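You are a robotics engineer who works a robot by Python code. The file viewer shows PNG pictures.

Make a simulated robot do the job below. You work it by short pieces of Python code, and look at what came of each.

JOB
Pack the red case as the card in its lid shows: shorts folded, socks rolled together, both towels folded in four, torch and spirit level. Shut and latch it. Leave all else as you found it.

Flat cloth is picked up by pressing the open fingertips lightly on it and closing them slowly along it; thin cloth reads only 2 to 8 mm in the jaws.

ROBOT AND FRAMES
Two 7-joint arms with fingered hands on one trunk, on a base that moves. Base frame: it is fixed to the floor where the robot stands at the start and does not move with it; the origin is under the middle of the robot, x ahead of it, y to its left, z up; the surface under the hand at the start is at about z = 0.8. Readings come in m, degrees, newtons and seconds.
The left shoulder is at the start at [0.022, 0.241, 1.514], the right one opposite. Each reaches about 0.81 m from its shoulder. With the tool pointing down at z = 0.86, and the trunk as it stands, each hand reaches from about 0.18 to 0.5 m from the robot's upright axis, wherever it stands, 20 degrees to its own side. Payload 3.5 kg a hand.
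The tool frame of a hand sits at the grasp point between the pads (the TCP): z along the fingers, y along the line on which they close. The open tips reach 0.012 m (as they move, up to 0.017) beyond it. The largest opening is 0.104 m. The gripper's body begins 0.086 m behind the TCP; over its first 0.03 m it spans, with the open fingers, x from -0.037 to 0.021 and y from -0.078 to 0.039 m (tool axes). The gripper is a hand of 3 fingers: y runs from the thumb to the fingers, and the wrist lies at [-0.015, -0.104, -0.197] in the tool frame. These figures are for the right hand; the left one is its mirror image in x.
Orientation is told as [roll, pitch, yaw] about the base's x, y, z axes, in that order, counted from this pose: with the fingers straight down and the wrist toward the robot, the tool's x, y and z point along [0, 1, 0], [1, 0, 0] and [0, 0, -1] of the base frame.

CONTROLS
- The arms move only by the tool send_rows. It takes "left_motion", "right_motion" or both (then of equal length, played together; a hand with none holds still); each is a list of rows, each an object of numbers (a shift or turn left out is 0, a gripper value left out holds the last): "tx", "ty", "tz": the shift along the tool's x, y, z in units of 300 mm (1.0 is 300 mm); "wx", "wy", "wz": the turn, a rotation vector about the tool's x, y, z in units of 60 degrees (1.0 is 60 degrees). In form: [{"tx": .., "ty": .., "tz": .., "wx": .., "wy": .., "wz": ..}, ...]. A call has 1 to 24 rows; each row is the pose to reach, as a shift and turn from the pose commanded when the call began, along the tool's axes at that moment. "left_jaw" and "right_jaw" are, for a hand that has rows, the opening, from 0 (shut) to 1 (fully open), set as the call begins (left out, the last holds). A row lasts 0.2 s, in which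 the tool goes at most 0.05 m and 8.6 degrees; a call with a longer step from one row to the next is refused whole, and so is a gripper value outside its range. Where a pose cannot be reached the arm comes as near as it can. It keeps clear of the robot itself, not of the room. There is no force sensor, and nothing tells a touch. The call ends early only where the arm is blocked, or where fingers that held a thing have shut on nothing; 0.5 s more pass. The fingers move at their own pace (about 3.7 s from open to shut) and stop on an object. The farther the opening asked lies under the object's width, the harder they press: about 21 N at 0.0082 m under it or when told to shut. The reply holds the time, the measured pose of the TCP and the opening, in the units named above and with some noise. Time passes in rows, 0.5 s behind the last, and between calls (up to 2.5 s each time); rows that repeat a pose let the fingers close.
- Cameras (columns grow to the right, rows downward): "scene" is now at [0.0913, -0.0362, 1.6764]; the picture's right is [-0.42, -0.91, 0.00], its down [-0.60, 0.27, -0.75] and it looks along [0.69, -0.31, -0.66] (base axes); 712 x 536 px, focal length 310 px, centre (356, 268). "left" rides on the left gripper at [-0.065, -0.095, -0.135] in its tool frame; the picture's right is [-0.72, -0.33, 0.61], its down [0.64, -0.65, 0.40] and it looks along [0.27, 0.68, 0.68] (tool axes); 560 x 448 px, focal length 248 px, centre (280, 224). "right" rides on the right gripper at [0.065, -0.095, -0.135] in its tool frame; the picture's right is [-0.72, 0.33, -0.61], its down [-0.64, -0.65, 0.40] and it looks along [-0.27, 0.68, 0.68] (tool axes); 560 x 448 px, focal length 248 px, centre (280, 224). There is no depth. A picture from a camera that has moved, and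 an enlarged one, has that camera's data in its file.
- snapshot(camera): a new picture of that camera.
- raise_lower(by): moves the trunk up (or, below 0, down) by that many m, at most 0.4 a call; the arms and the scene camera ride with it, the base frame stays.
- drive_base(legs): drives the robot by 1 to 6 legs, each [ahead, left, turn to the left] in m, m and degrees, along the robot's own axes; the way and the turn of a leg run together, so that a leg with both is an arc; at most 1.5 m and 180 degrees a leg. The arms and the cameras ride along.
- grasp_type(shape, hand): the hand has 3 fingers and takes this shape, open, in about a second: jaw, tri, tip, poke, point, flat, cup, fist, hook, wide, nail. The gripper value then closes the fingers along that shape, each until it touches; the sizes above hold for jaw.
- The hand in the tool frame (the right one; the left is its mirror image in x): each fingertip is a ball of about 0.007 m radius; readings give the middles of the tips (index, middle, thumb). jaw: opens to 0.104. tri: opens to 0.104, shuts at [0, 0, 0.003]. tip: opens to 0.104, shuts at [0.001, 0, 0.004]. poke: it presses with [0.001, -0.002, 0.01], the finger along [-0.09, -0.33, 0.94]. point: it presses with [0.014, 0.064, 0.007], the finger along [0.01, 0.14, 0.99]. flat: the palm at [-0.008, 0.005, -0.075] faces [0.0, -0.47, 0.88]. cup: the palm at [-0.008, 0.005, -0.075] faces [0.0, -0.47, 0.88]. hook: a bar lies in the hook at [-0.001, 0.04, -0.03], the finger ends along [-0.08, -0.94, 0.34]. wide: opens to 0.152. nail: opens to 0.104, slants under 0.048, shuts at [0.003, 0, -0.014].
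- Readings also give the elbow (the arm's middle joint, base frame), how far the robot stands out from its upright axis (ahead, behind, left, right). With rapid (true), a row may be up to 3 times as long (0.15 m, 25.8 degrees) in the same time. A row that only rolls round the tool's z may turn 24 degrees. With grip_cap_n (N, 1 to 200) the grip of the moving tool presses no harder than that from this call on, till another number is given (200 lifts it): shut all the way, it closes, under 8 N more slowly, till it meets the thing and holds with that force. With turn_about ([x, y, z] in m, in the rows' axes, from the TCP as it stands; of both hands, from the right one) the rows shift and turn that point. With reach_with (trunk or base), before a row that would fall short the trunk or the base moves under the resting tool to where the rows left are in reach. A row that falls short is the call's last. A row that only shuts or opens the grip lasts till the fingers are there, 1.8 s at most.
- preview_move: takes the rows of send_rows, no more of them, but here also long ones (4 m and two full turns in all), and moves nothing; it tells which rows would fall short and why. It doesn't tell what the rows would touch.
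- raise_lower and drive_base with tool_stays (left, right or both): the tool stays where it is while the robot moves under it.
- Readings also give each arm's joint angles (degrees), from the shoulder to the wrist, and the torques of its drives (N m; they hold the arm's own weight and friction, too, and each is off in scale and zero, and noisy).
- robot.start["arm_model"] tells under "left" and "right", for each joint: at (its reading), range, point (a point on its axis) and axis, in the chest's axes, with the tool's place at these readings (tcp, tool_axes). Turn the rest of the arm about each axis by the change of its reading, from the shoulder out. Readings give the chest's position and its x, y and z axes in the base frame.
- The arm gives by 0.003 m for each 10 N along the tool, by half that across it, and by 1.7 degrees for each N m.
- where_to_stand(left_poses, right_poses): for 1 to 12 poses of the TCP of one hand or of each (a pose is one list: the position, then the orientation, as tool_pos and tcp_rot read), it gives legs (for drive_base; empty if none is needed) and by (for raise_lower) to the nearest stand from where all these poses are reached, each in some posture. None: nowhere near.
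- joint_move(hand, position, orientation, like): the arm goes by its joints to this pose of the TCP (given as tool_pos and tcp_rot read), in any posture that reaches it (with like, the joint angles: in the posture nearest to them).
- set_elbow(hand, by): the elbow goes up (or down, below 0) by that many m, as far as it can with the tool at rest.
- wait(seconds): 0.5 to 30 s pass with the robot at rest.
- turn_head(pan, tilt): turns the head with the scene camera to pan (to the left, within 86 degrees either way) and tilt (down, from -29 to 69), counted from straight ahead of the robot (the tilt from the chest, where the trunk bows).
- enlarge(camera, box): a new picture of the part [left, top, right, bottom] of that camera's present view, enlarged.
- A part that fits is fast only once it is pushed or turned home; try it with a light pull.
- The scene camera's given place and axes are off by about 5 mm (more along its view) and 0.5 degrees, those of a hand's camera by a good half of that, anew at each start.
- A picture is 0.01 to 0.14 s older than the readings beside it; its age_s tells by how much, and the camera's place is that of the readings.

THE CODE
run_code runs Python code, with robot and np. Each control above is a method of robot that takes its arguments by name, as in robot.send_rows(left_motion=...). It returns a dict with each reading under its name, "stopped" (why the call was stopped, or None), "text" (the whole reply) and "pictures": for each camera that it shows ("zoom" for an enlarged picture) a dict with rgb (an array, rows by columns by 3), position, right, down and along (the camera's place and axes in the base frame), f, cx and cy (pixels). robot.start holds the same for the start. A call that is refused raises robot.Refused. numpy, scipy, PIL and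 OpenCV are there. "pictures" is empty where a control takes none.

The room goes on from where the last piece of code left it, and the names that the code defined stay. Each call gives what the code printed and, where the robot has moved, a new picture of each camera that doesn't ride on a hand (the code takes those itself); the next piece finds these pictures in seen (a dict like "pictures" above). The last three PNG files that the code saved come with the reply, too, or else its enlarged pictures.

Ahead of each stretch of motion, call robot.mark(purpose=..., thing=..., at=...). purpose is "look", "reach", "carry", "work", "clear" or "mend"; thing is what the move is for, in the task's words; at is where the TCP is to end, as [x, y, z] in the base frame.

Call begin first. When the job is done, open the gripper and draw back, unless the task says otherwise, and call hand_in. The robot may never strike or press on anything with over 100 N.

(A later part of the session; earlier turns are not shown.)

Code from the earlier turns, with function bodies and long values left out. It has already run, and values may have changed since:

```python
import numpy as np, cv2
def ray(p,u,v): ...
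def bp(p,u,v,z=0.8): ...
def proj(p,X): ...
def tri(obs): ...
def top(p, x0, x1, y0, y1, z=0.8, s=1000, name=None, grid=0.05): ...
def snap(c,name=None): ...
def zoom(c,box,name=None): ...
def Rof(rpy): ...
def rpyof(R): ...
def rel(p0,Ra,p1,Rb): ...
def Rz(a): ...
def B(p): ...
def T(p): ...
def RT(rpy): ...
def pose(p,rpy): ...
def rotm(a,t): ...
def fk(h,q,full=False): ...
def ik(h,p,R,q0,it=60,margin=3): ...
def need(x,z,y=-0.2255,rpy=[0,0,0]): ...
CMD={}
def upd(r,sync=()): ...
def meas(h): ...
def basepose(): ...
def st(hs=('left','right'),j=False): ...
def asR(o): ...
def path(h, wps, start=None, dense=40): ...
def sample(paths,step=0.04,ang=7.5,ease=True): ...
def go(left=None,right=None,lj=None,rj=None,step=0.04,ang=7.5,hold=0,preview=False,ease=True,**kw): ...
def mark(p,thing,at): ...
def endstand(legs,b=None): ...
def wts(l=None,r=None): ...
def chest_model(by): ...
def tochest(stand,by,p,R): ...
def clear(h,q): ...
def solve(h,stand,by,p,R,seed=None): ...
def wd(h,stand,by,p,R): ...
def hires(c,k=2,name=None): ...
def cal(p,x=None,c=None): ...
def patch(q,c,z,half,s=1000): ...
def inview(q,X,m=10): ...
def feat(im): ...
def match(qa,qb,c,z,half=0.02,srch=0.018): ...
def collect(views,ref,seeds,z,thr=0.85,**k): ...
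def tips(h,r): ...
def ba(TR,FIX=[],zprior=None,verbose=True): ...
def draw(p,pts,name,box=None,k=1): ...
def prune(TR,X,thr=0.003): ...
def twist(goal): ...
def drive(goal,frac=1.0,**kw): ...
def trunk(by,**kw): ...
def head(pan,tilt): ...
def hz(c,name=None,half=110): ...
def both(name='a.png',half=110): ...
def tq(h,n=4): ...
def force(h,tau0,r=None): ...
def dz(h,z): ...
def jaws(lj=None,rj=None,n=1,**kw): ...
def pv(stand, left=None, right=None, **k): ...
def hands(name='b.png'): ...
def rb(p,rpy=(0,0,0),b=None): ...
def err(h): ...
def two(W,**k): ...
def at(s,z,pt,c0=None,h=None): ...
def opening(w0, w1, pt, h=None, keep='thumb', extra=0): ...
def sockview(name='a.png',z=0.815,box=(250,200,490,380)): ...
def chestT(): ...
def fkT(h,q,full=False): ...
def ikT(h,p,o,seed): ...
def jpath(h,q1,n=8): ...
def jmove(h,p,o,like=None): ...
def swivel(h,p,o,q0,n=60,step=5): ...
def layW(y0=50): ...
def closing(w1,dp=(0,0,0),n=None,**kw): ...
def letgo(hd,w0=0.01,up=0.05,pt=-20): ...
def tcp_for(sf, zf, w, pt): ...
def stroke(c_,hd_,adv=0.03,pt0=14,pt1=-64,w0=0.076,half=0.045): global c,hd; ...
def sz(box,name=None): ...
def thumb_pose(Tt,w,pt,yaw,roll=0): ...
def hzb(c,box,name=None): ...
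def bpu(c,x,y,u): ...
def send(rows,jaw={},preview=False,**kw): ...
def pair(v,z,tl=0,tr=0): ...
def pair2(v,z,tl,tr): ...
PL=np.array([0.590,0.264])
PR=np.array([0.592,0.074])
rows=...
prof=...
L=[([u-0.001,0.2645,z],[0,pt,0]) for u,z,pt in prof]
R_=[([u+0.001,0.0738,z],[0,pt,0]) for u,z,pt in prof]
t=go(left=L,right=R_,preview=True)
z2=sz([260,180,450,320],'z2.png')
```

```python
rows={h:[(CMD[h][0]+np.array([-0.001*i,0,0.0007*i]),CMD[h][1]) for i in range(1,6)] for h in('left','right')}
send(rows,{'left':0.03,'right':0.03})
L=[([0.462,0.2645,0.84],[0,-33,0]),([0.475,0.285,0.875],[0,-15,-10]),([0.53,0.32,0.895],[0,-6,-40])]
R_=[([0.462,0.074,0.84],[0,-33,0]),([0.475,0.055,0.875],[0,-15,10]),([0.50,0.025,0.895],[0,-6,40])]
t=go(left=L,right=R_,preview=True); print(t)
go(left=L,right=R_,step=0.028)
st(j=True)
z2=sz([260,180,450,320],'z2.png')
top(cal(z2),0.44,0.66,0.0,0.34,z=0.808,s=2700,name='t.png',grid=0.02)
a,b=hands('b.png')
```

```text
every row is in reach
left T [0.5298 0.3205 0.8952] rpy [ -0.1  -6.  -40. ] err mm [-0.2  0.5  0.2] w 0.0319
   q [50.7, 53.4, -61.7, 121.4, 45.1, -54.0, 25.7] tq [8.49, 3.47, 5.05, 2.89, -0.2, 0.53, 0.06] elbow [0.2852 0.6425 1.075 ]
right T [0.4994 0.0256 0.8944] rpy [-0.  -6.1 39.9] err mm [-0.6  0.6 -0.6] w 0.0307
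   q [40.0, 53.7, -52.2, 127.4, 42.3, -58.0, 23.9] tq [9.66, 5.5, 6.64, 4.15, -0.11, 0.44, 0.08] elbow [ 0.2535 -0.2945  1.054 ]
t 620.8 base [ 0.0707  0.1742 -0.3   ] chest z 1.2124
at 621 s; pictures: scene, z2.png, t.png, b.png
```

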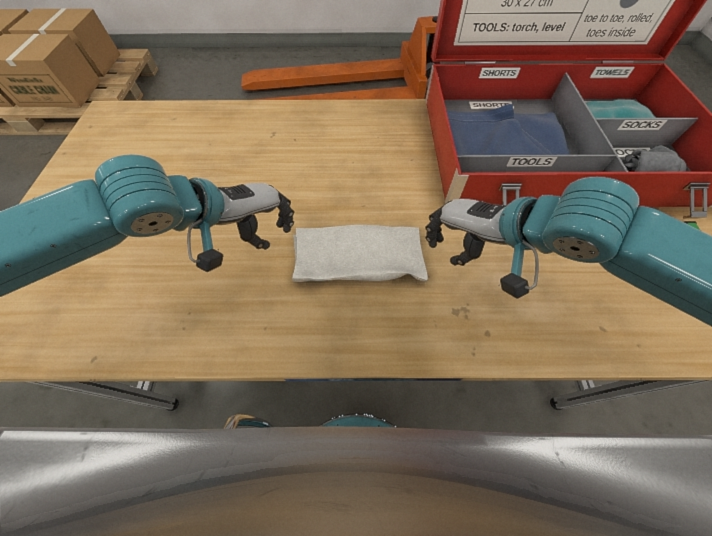

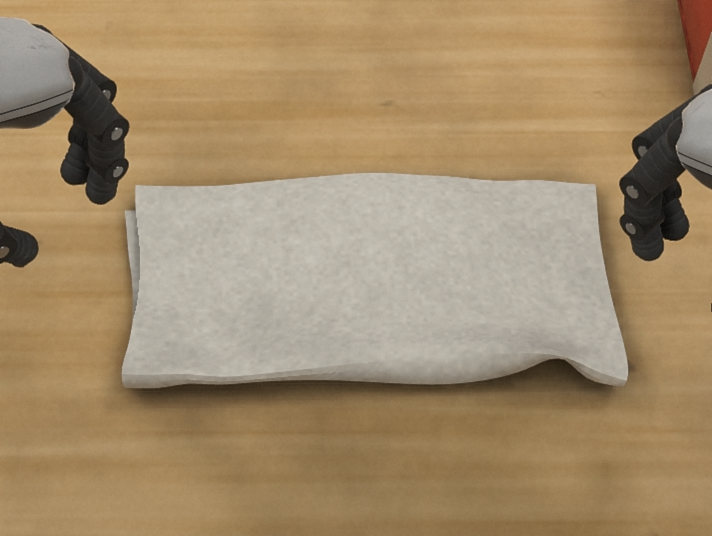

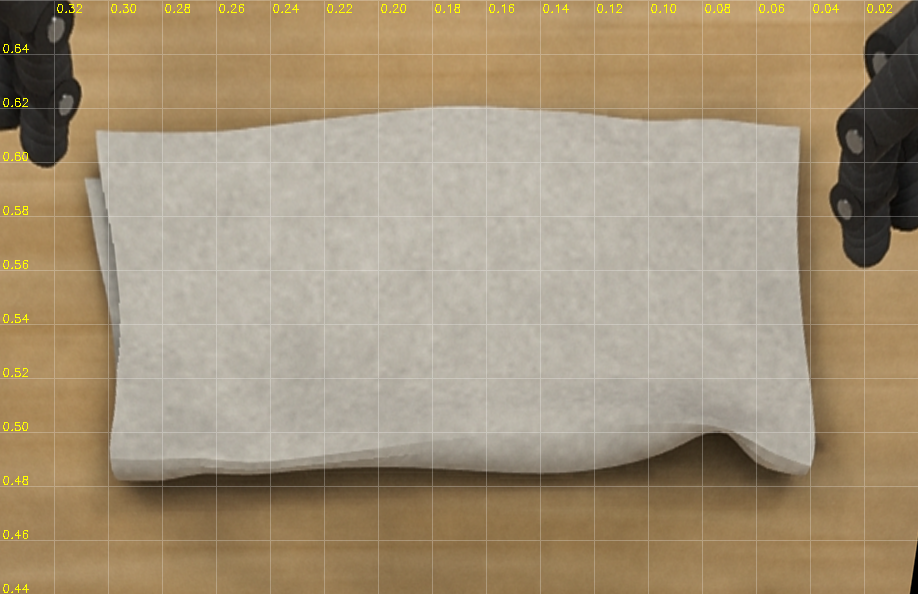

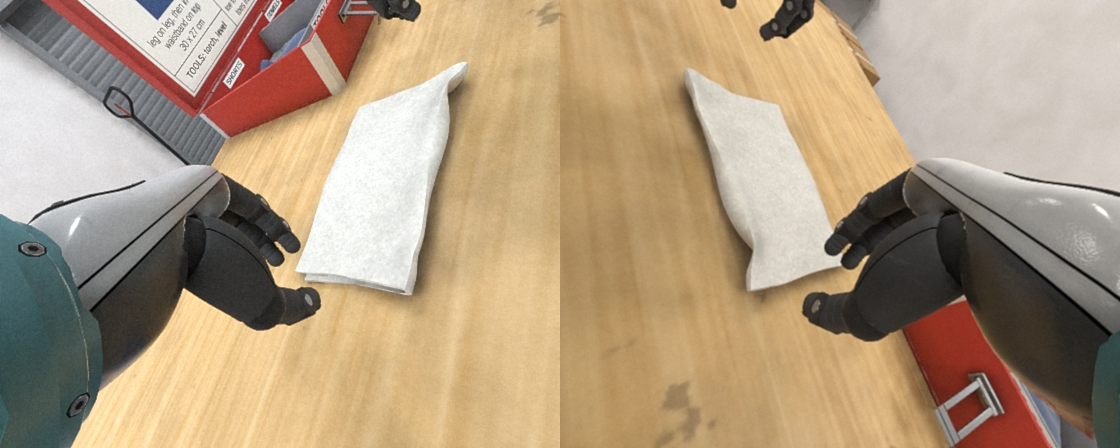

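```python
PL=np.array([0.583,0.179]); PR=np.array([0.507,0.176])
L=[([0.585,0.26,0.885],[0,-3,-80]),([*PL,0.86],[0,0,-90]),([*PL,0.825],[0,0,-90])]
R_=[([0.505,0.095,0.885],[0,-3,80]),([*PR,0.86],[0,0,90]),([*PR,0.825],[0,0,90])]
t=go(left=L,right=R_,preview=True); print(t)
if 'every row' in t and go(left=L,right=R_,lj=0.05,rj=0.05,step=0.03):
    go(left=dz('left',0.8135),right=dz('right',0.8135),step=0.005)
st(j=True)
a,b=both('a.png',half=150)
z2=sz([260,160,450,300],'z2.png')
```

```text
every row is in reach
left T [0.5831 0.1785 0.8169] rpy [  0.4  -0.2 -90. ] err mm [ 0.1 -0.5  3.4] w 0.0491
   q [64.5, 15.4, -72.2, 65.4, 87.0, -58.2, -52.7] tq [10.67, 0.06, 2.74, 1.93, 0.0, 0.09, 0.0] elbow [0.3923 0.4692 1.058 ]
right T [0.5067 0.178  0.8172] rpy [-0.2 -0.4 90. ] err mm [-0.3  2.   3.7] w 0.0491
   q [56.2, 22.1, -70.1, 88.2, 74.0, -59.0, -37.1] tq [10.8, 0.37, 2.99, 2.86, 0.02, -0.08, 0.0] elbow [ 0.3582 -0.1538  1.029 ]
t 624.7 base [ 0.0707  0.1742 -0.3   ] chest z 1.213
at 625 s; pictures: scene, a.png, z2.png
```

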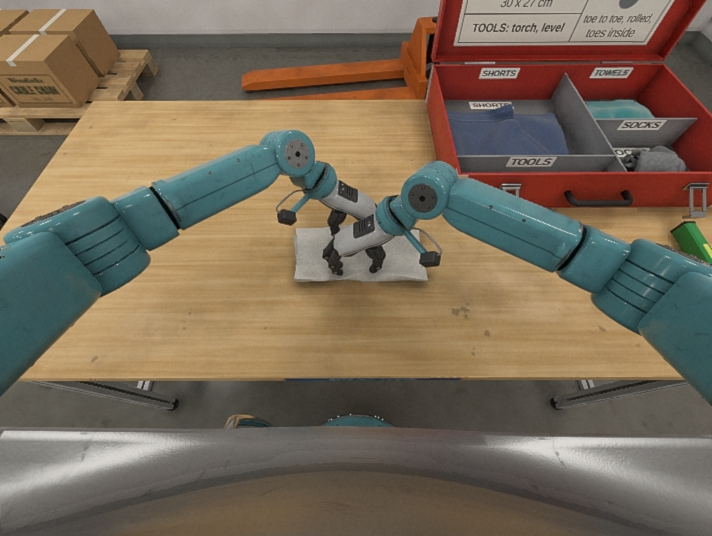

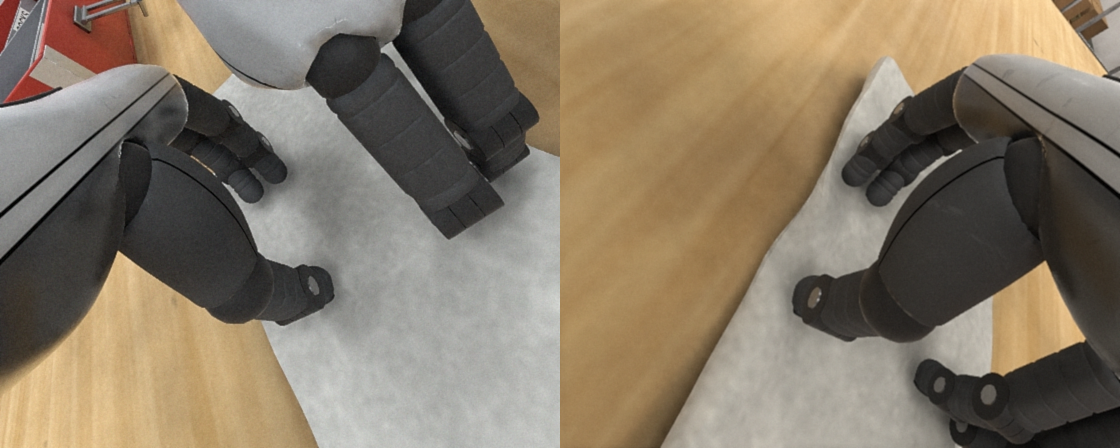

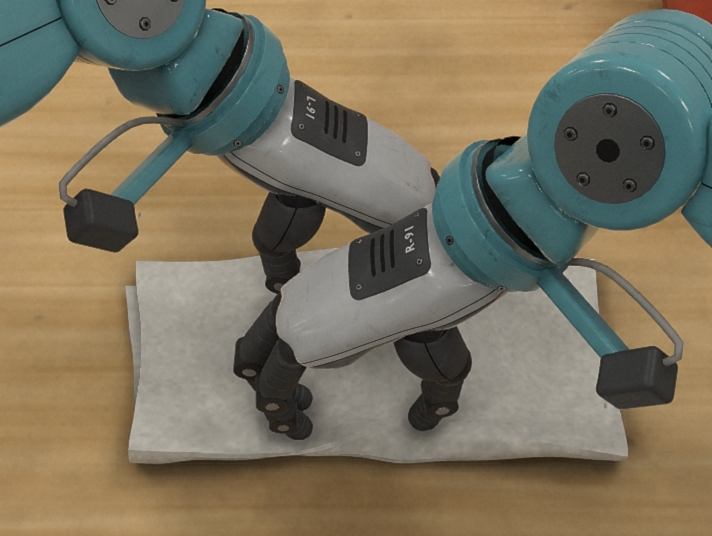

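```python
rows={}
for h in('left','right'):
    p0,R0=CMD[h]; rows[h]=[(p0+[0,0,0.001]+R0[:,1]*0.003*np.clip((i-5)/5,0,1),R0) for i in range(12)]
send(rows,{'left':0,'right':0},grip_cap_n=18)
st()
z1=sz([260,160,450,300],'z1.png')
def pair2(v,z,tl,tr):
    return ([0.583,v-0.002,z],[0,tl,-90]),([0.507,v+0.002,z],[0,-tr,90])
W=[pair2(0.1775,0.87,0,0),pair2(0.1775,0.925,0,0),pair2(0.21,0.955,2,8)]
L=[w[0] for w in W]; R_=[w[1] for w in W]
go(left=L,right=R_,step=0.02)
st()
a,b=both('a.png',half=170)
z2=sz([240,130,430,280],'z2.png')
```

```text
left T [0.5826 0.1755 0.8176] rpy [  0.4  -0.1 -90. ] err mm [-0.4 -0.5  3.1] w 0.004
right T [0.5074 0.1807 0.8179] rpy [-0.3 -0.2 89.9] err mm [0.4 1.7 3.4] w 0.0046
t 627.6 base [ 0.0707  0.1742 -0.3   ] chest z 1.2128
left T [0.5826 0.2088 0.9552] rpy [ -0.1   1.8 -89.8] err mm [-0.4  0.8  0.2] w 0.0034
right T [0.5066 0.2136 0.9548] rpy [-0.3 -7.8 89.9] err mm [-0.4  1.6 -0.2] w 0.0
t 629.9 base [ 0.0707  0.1742 -0.3   ] chest z 1.2124
at 630 s; pictures: scene, z1.png, a.png, z2.png
```

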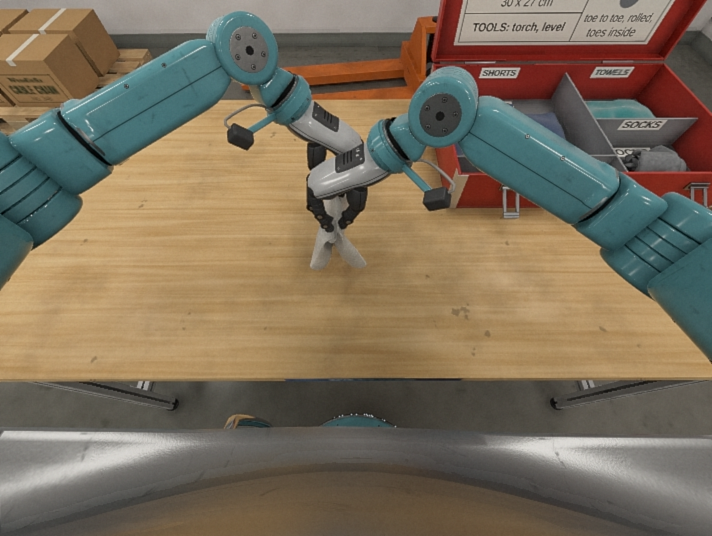

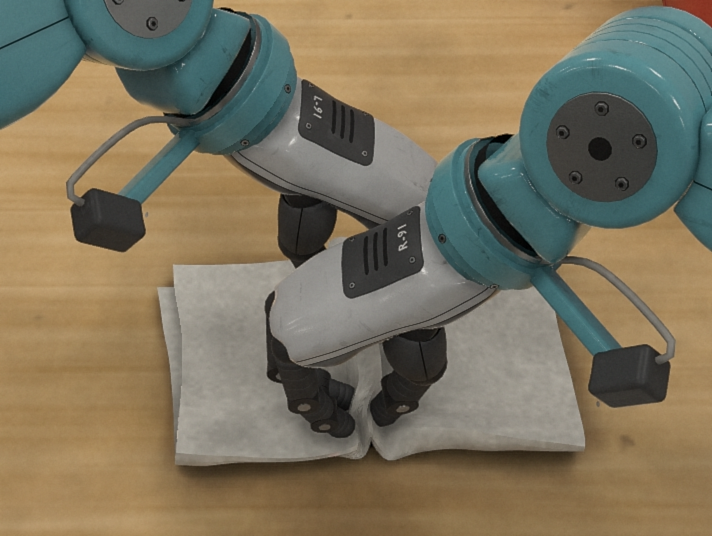

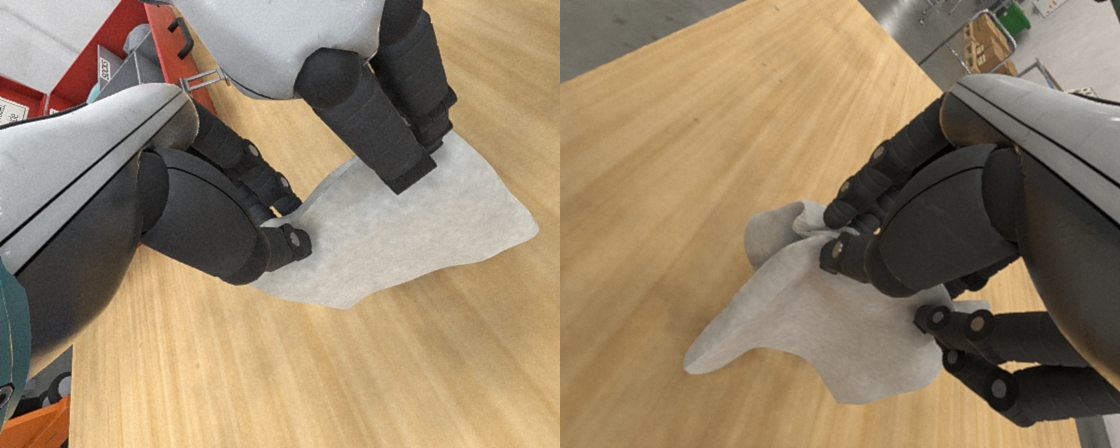

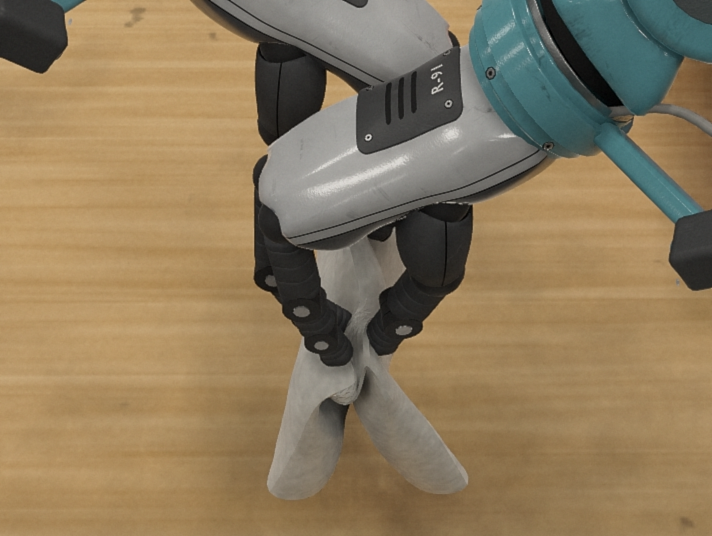

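```python
W=[pair2(0.26,0.955,10,26),pair2(0.30,0.945,18,45)]
L=[w[0] for w in W]; R_=[w[1] for w in W]
W2=[pair2(0.28,0.927,20,46),pair2(0.22,0.912,20,45),pair2(0.165,0.878,20,43),pair2(0.125,0.845,20,41),pair2(0.105,0.831,20,40)]
t=go(left=L+[w[0] for w in W2],right=R_+[w[1] for w in W2],preview=True); print(t)
if 'every row' in t:
    go(left=L,right=R_,step=0.02,ang=5)
st(j=True)
a,b=both('a.png',half=170)
z2=sz([210,150,400,300],'z2.png')
```

```text
every row is in reach
left T [0.5825 0.2985 0.945 ] rpy [  0.1  17.8 -89.8] err mm [-0.5  0.5  0. ] w 0.0023
   q [81.1, 29.5, -74.2, 83.9, 87.1, -80.8, -38.1] tq [14.51, 0.23, 5.85, 1.08, 0.1, 0.34, -0.04] elbow [0.4047 0.5391 1.143 ]
right T [0.5071 0.3029 0.9445] rpy [ -0.1 -45.2  89.8] err mm [ 0.1  0.9 -0.5] w 0.0
   q [42.2, 11.3, -48.8, 86.0, 100.7, -46.5, -65.8] tq [13.68, -4.1, 3.99, 5.65, 0.69, -0.06, 0.07] elbow [ 0.3207 -0.1032  0.976 ]
t 633.8 base [ 0.0707  0.1742 -0.3   ] chest z 1.2132
at 634 s; pictures: scene, a.png, z2.png
```

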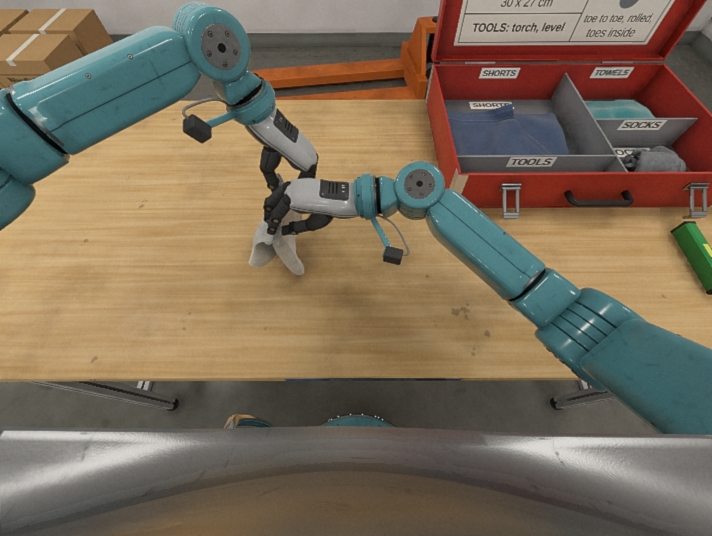

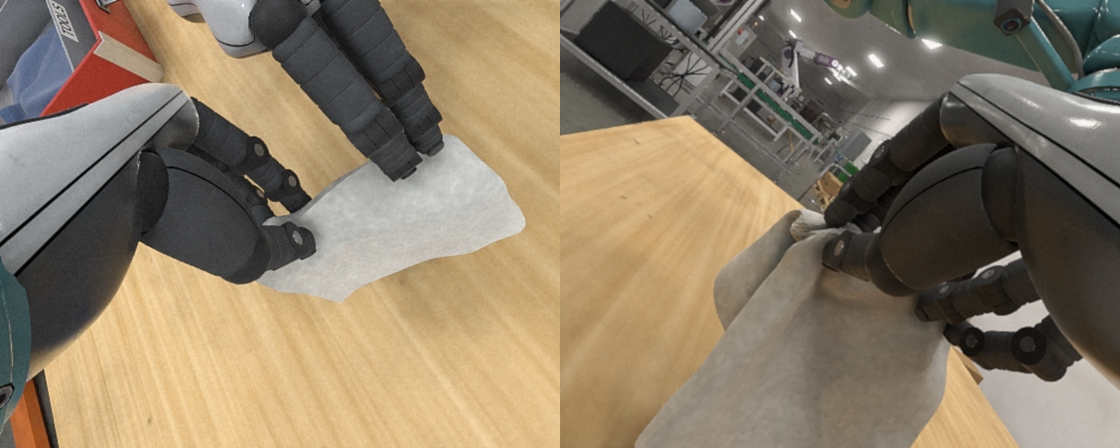

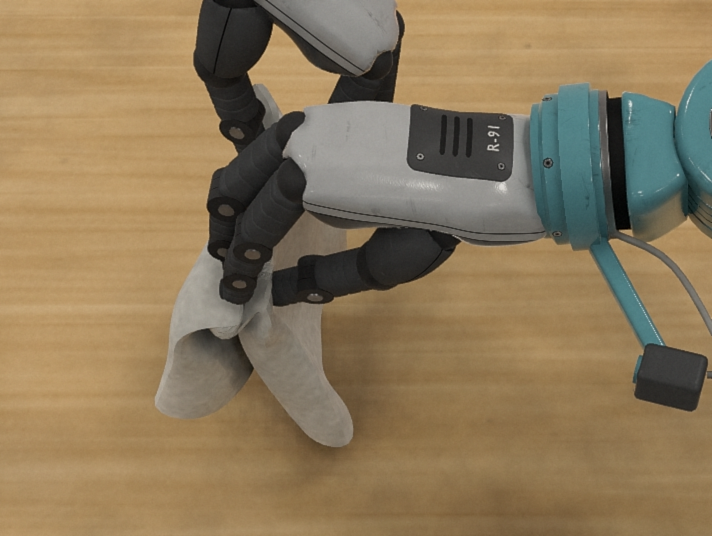

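```python
go(left=[w[0] for w in W2],right=[w[1] for w in W2],step=0.02,ang=5)
st()
a,b=both('a.png',half=170)
z2=sz([310,170,470,310],'z2.png')
```

```text
left T [0.582  0.1033 0.8306] rpy [ -0.3  20.  -89.9] err mm [-1.   0.3 -0.4] w 0.0015
right T [0.5071 0.1081 0.8313] rpy [ -0.5 -40.2  90. ] err mm [0.1 1.1 0.3] w 0.0
t 638.9 base [ 0.0707  0.1742 -0.3   ] chest z 1.2126
at 639 s; pictures: scene, a.png, z2.png
```

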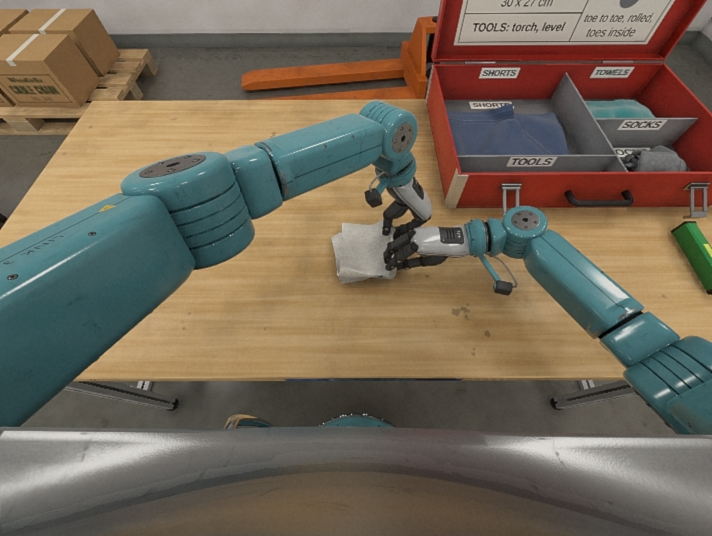

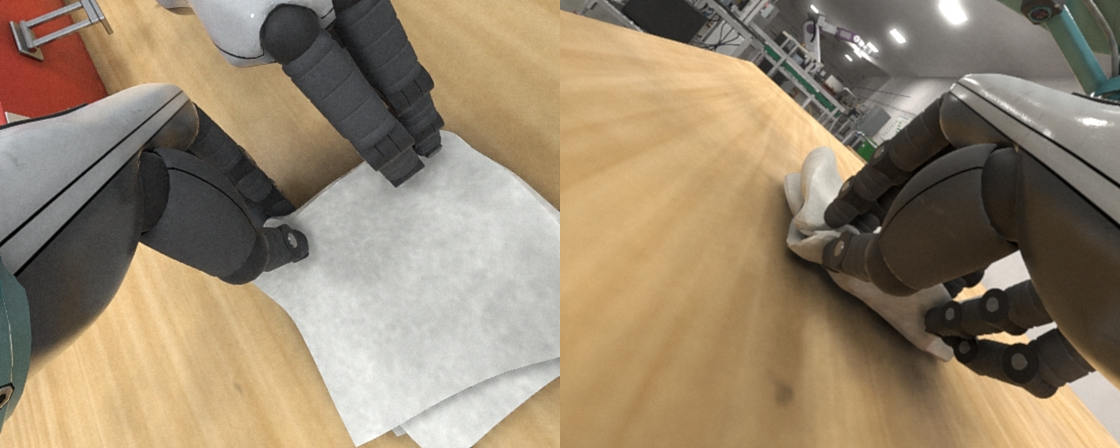

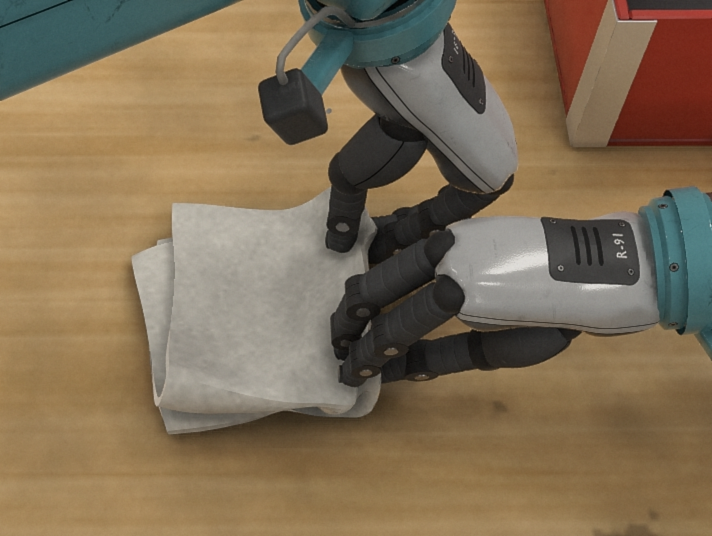

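```python
mark('clear','white towel',[0.52,0.06,0.90])
rows={h:[(CMD[h][0]+np.array([0,-0.0012*i,0.0008*i]),CMD[h][1]) for i in range(1,7)] for h in('left','right')}
send(rows,{'left':0.035,'right':0.035})
L=[([0.585,0.088,0.865],[0,14,-90]),([0.595,0.17,0.935],[0,0,-80]),([0.56,0.40,0.955],[0,-8,-35])]
R_=[([0.505,0.068,0.85],[0,-35,90]),([0.50,0.045,0.885],[0,-20,80]),([0.50,0.03,0.91],[0,-10,60])]
t=go(left=L,right=R_,preview=True); print(t)
go(left=L,right=R_,step=0.035)
st(j=True)
a,b=hands('a.png')
z2=sz([305,195,435,300],'z2.png')
top(cal(z2),0.45,0.66,0.05,0.27,z=0.812,s=3500,name='t.png',grid=0.02)
```

```text
every row is in reach
left T [0.5603 0.4003 0.9555] rpy [ -0.1  -8.1 -34.9] err mm [0.3 0.3 0.5] w 0.0359
   q [63.1, 67.3, -65.1, 119.8, 61.2, -47.1, 21.0] tq [8.84, 3.89, 5.46, 1.03, -0.07, 0.55, -0.01] elbow [0.2612 0.6843 1.141 ]
right T [0.4995 0.0311 0.9098] rpy [ 0.1 -9.9 60.1] err mm [-0.5  1.1 -0.2] w 0.0353
   q [38.6, 53.4, -44.6, 120.9, 68.3, -53.5, -10.9] tq [10.88, 5.15, 6.65, 3.57, 0.29, 0.51, 0.0] elbow [ 0.2514 -0.2951  1.053 ]
t 643.6 base [ 0.0707  0.1742 -0.3   ] chest z 1.2123
at 644 s; pictures: scene, a.png, z2.png, t.png
```

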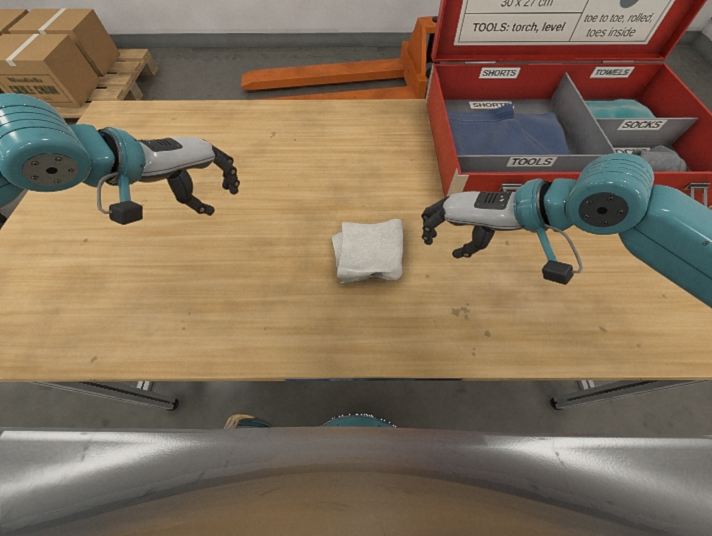

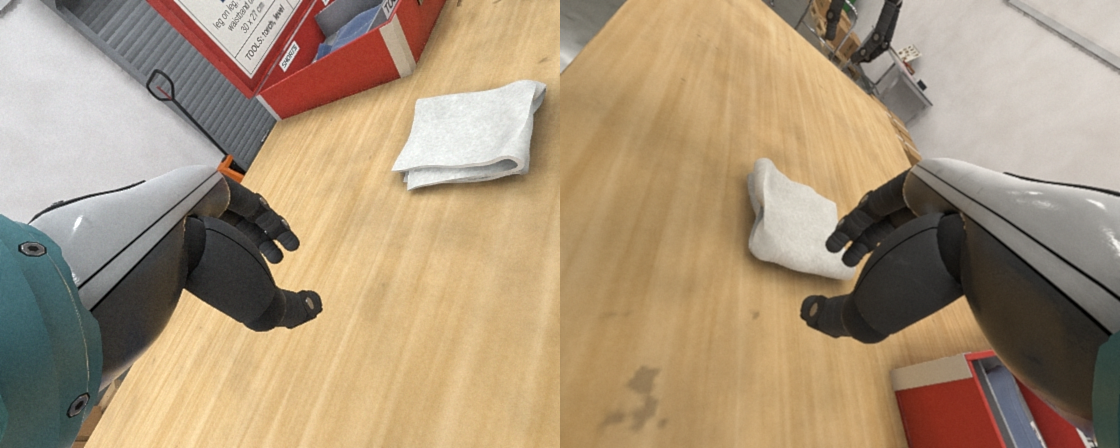

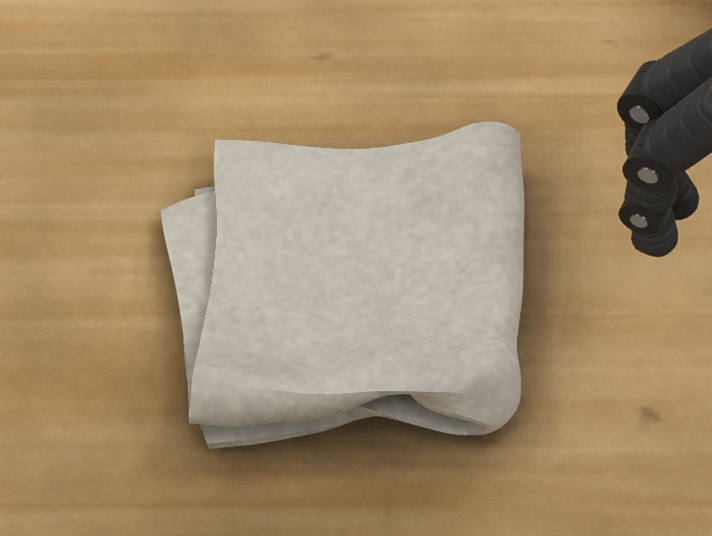

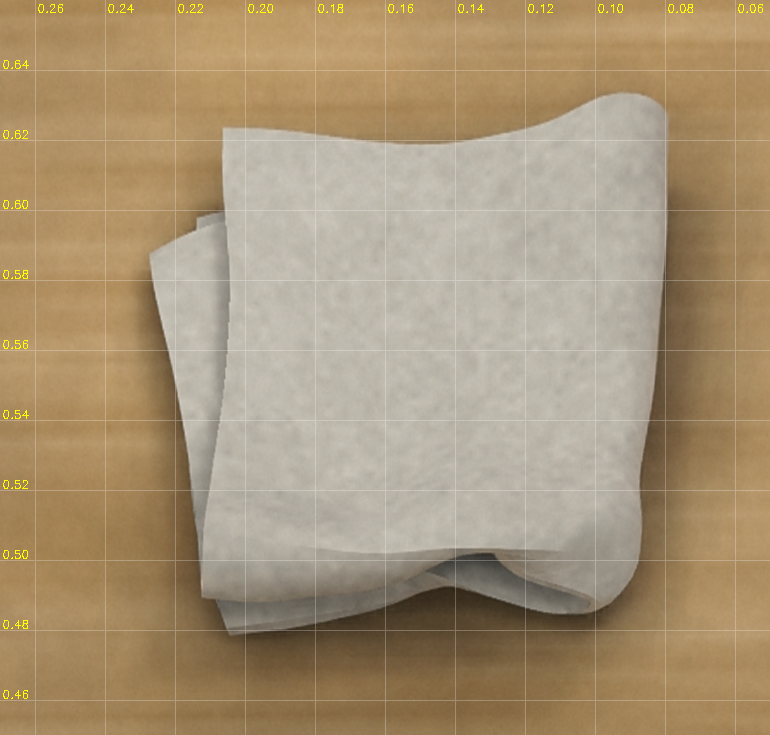

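```python
PR=np.array([0.546,0.148])
mark('reach','white towel',[*PR,0.82])
R_=[([0.535,0.11,0.895],[0,-3,82]),([*PR,0.865],[0,0,90]),([*PR,0.835],[0,0,90])]
L=[([0.55,0.41,0.955],[0,-9,-25]),([0.54,0.42,0.955],[0,-10,-15]),([0.535,0.42,0.955],[0,-10,-10])]
if go(left=L,right=R_,rj=0.062,step=0.025):
    go(right=dz('right',0.8192),step=0.005)
    st(('right',))
    b=hz('right','b.png',half=170)
    send({'right':[(CMD['right'][0]+[0,0,0.001],CMD['right'][1])]*15},{'right':0},grip_cap_n=18)
st(('right',))
a=hz('right','a.png',half=170)
z2=sz([305,195,435,300],'z2.png')
```

```text
right T [0.5462 0.1495 0.8233] rpy [-0.1 -0.4 89.9] err mm [0.2 1.5 4.1] w 0.0611
t 647.8 base [ 0.0707  0.1742 -0.3   ] chest z 1.2124
right T [0.5464 0.15   0.8242] rpy [-0.1 -0.3 89.9] err mm [0.4 2.  4. ] w 0.0147
t 651.2 base [ 0.0707  0.1742 -0.3   ] chest z 1.2123
at 651 s; pictures: scene, b.png, a.png, z2.png
```

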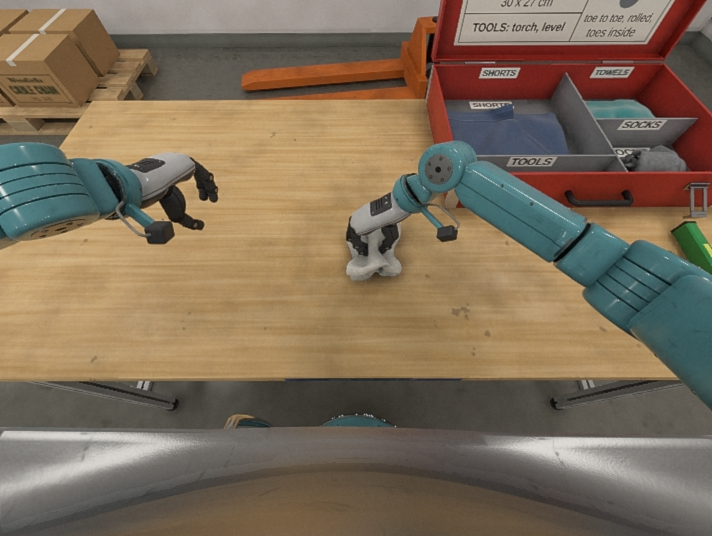

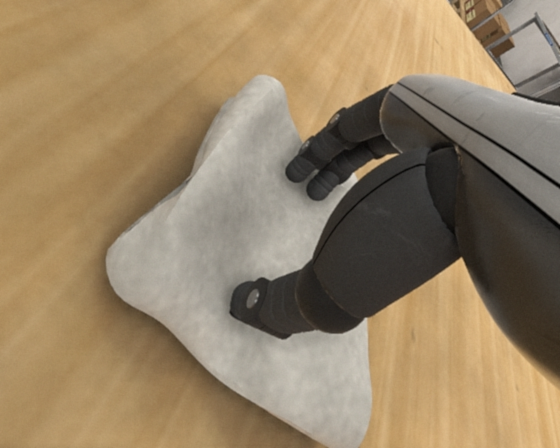

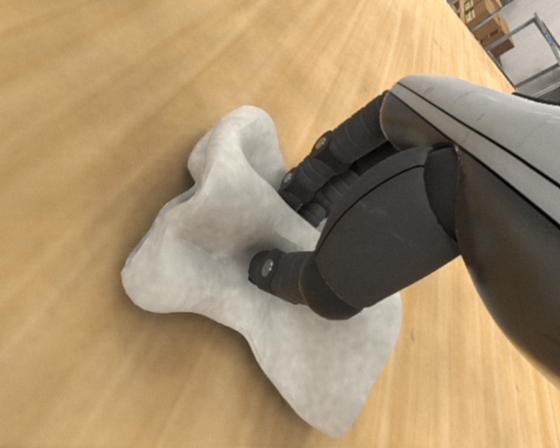

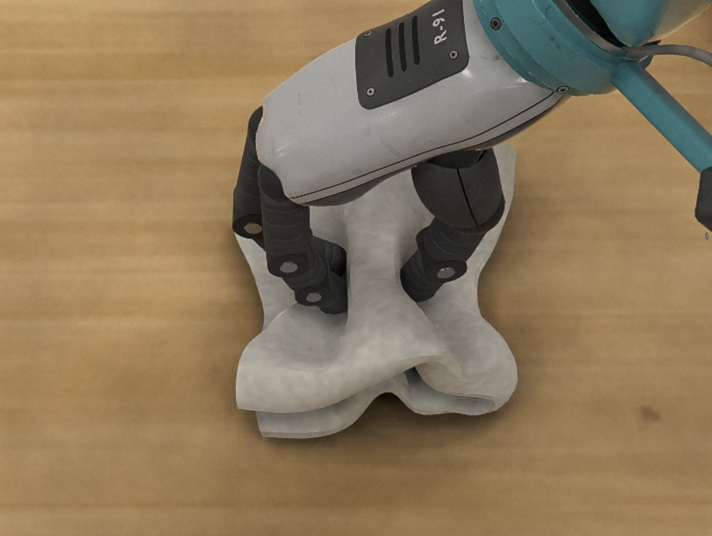

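```python
mark('carry','white towel',[0.972,-0.5,0.84])
go(right=[([*PR,0.84],[0,0,90]),([*PR,0.90],[0,0,88])],step=0.014)
st(('right',))
a=hz('right','a.png',half=170)
z2=sz([305,175,435,280],'z2.png')
b=hzb('left',[380,20,560,200],'b.png')
```

```text
right T [0.5457 0.1486 0.9006] rpy [-0.1 -0.2 88. ] err mm [-0.3  0.6  0.6] w 0.0029
t 653.1 base [ 0.0707  0.1742 -0.3   ] chest z 1.2123
at 653 s; pictures: scene, a.png, z2.png, b.png
```

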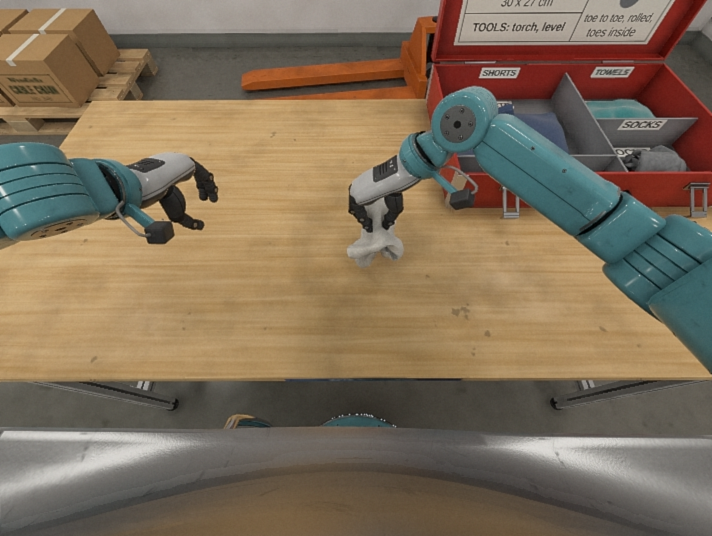

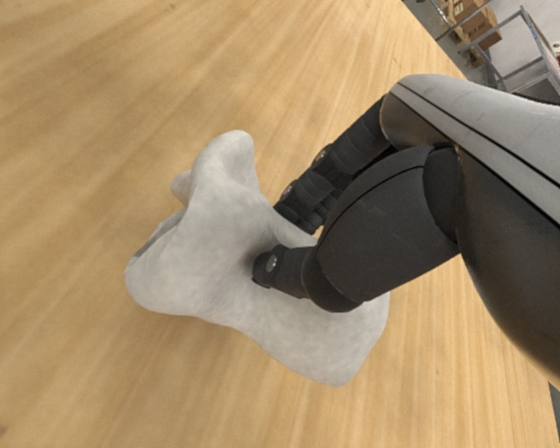

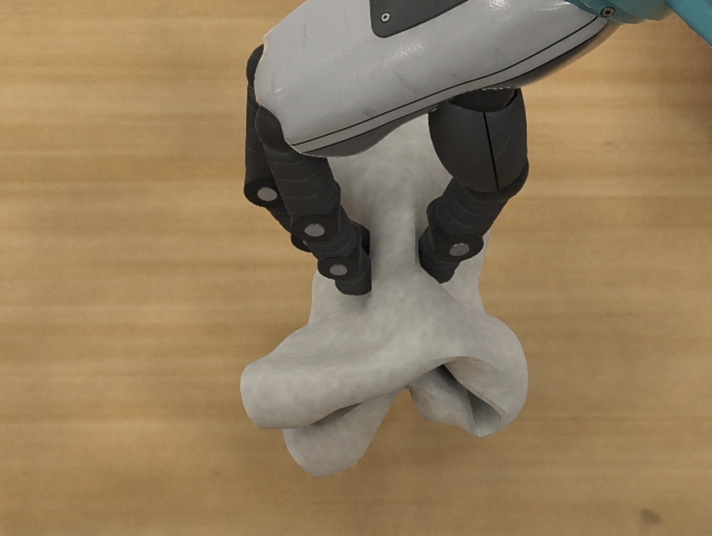

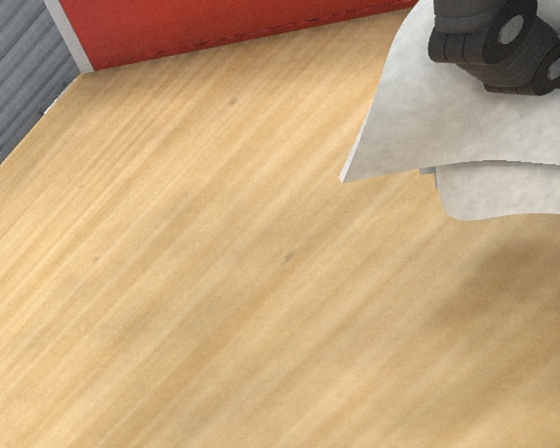

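```python
W=[([0.55,0.12,0.95],[0,0,65]),([0.555,0.04,0.995],[0,0,10])]
go(right=W,step=0.03,ang=6)
head(-45,50)
drive((0.155,-0.30,39))
W=[([0.80,-0.33,1.0],[0,0,20]),([0.97,-0.46,0.985],[0,-1,2]),([0.993,-0.475,0.945],[0,-1,0]),([0.993,-0.475,0.905],[0,-1,0])]
t=go(right=W,preview=True); print(t)
if 'every row' in t: go(right=W,step=0.03,ang=6)
st(('right',),j=True)
b=hzb('right',[60,60,500,412],'b.png')
z2=sz([360,130,500,235],'z2.png')
```

```text
left T [0.3461 0.2005 0.9557] rpy [ -0.2 -10.1  31.7] err mm [0. 0. 0.] w 0.0359
right T [ 0.6121 -0.0711  0.9953] rpy [-0.1  0.1 51.3] err mm [0. 0. 0.] w 0.0002
t 661.7 base [ 0.1582 -0.2913 40.9   ] chest z 1.2122
every row is in reach
right T [ 0.9936 -0.4748  0.9052] rpy [ 0.1 -1.1  0.1] err mm [0.6 0.2 0.2] w 0.0
   q [41.9, 66.1, -25.8, 58.2, 51.4, -54.1, 27.0] tq [10.43, 14.76, 6.55, 3.09, -0.11, 0.47, 0.11] elbow [ 0.6174 -0.569   1.116 ]
t 666.4 base [ 0.1583 -0.2917 40.9   ] chest z 1.2127
at 667 s; pictures: scene, b.png, z2.png
```

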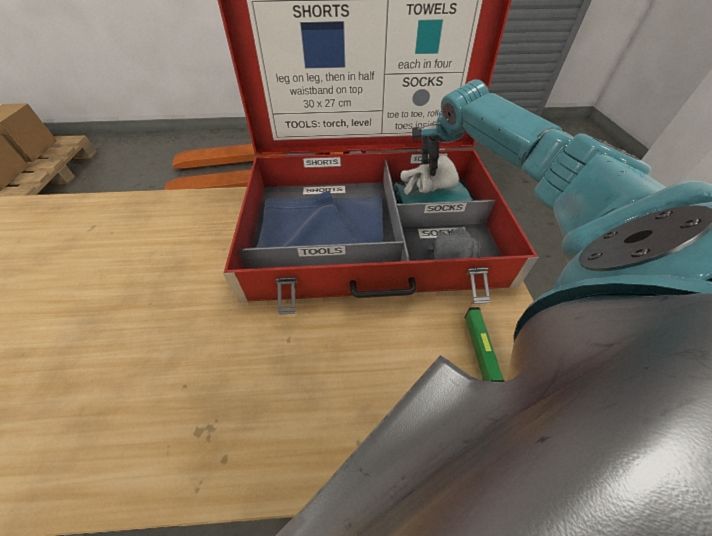

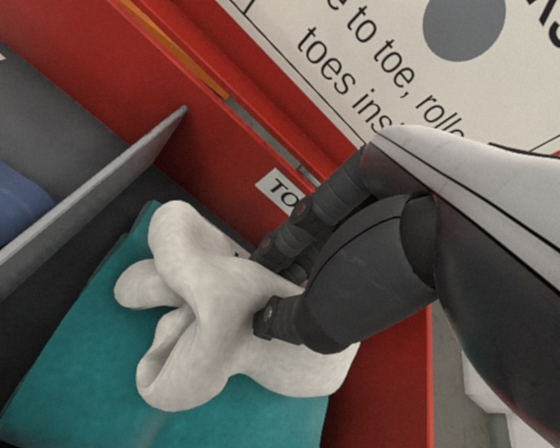

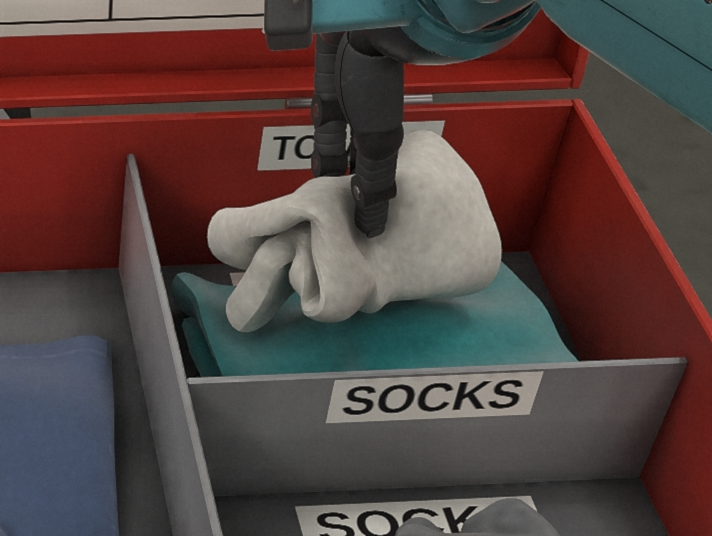

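```python
go(right=[([0.995,-0.475,0.885],[0,-1,0]),([0.975,-0.49,0.868],[0,0,0]),([0.965,-0.497,0.853],[0,0,0])],step=0.009)
st(('right',))
b=hzb('right',[60,96,500,448],'b.png')
z2=sz([370,140,510,245],'z2.png')
```

```text
right T [ 0.9664 -0.4962  0.8569] rpy [ 0.1 -0.4 -0.1] err mm [1.4 0.8 3.9] w 0.0
t 668.7 base [ 0.1584 -0.2917 40.9   ] chest z 1.2121
at 669 s; pictures: scene, b.png, z2.png
```

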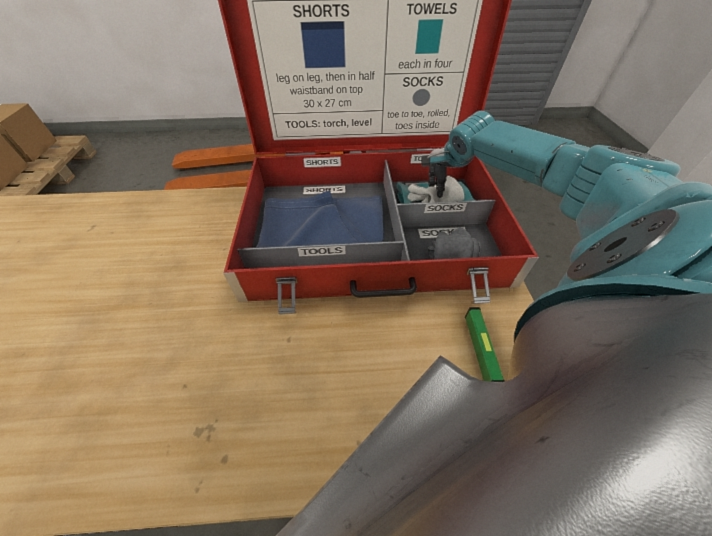

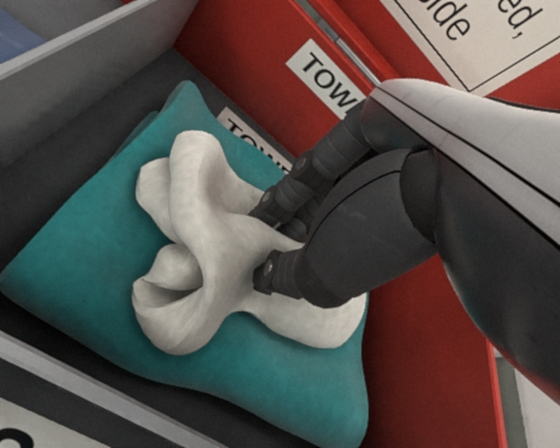

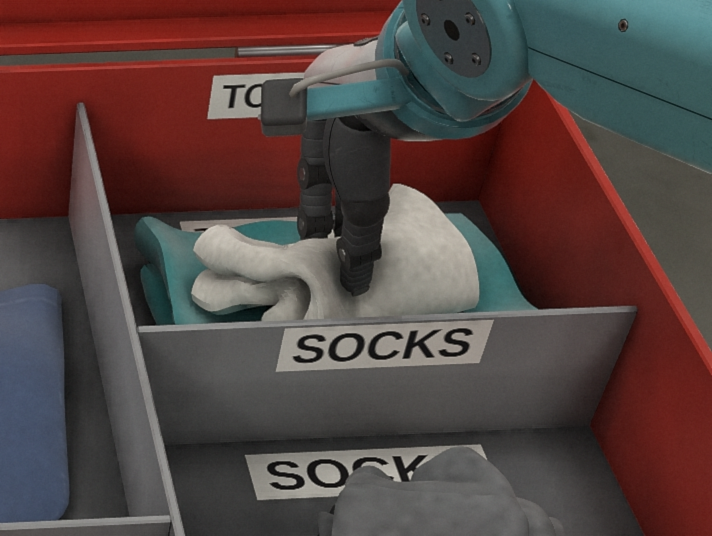

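```python
go(right=[([0.972,-0.497,0.872],[0,0,0]),([0.975,-0.497,0.889],[0,0,0])],step=0.009)
b=hzb('right',[60,96,500,448],'b.png')
mark('clear','white towel',[0.955,-0.49,0.955])
p0,R0=CMD['right']
send({'right':[(p0,R0)]*13},{'right':0.075})
st(('right',))
a=hzb('right',[60,96,500,448],'a.png')
z2=sz([370,140,510,245],'z2.png')
```

```text
right T [ 0.9752 -0.497   0.8896] rpy [-0.  -0.1 -0.1] err mm [0.2 0.  0.6] w 0.0741
t 673.7 base [ 0.1584 -0.2917 40.9   ] chest z 1.212
at 674 s; pictures: scene, b.png, a.png, z2.png
```

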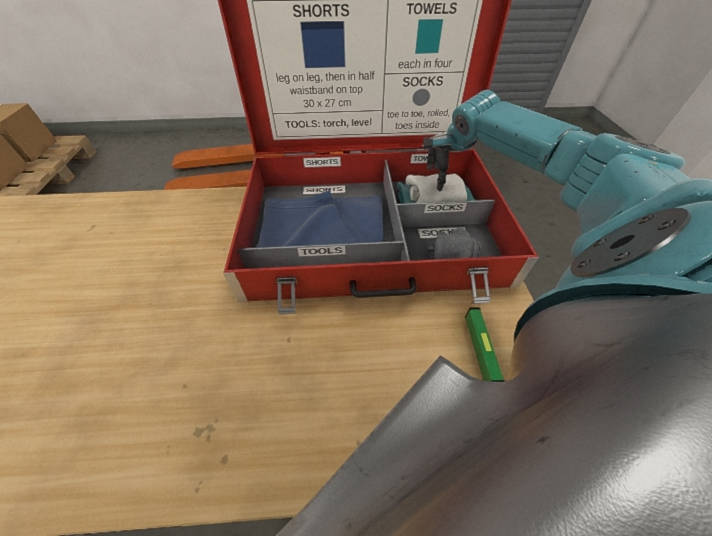

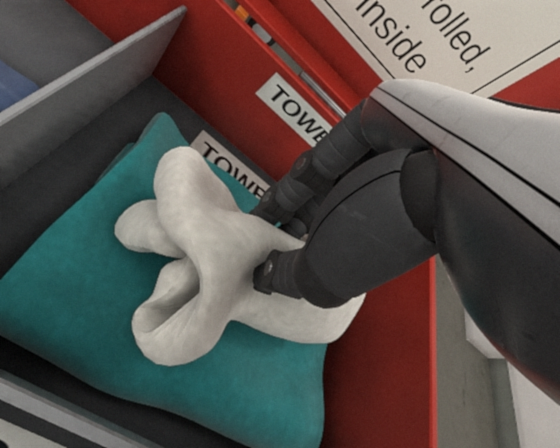

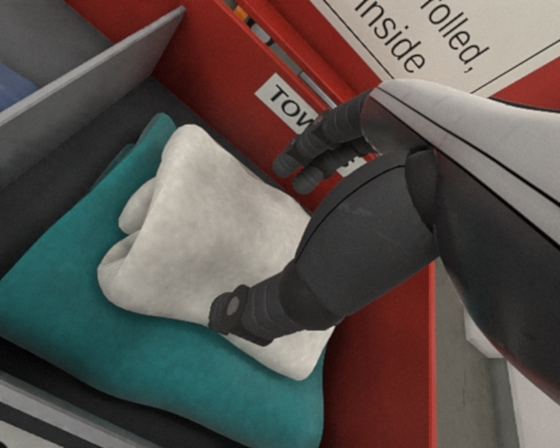

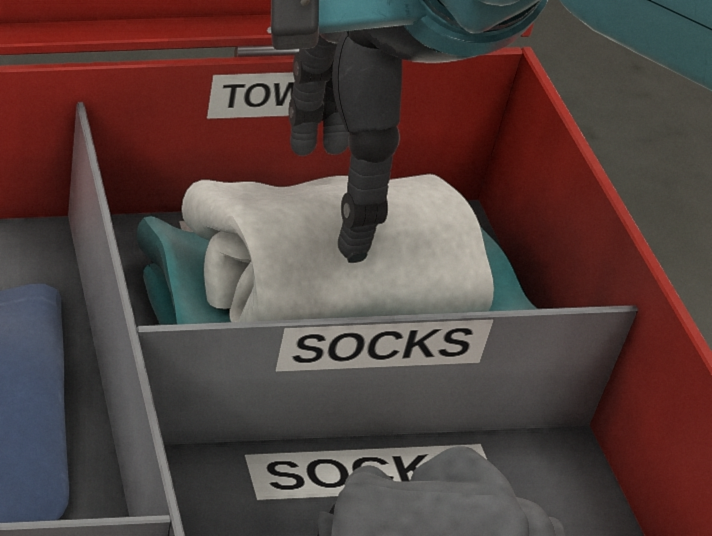

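```python
a=hzb('right',[110,170,290,350],'a.png')
z2=sz([395,165,480,215],'z2.png')
top(cal(hzb('right',[60,96,500,448])),0.86,1.09,-0.64,-0.36,z=0.85,s=2800,name='t.png',grid=0.02)
```

```text
at 674 s; pictures: a.png, z2.png, t.png
```

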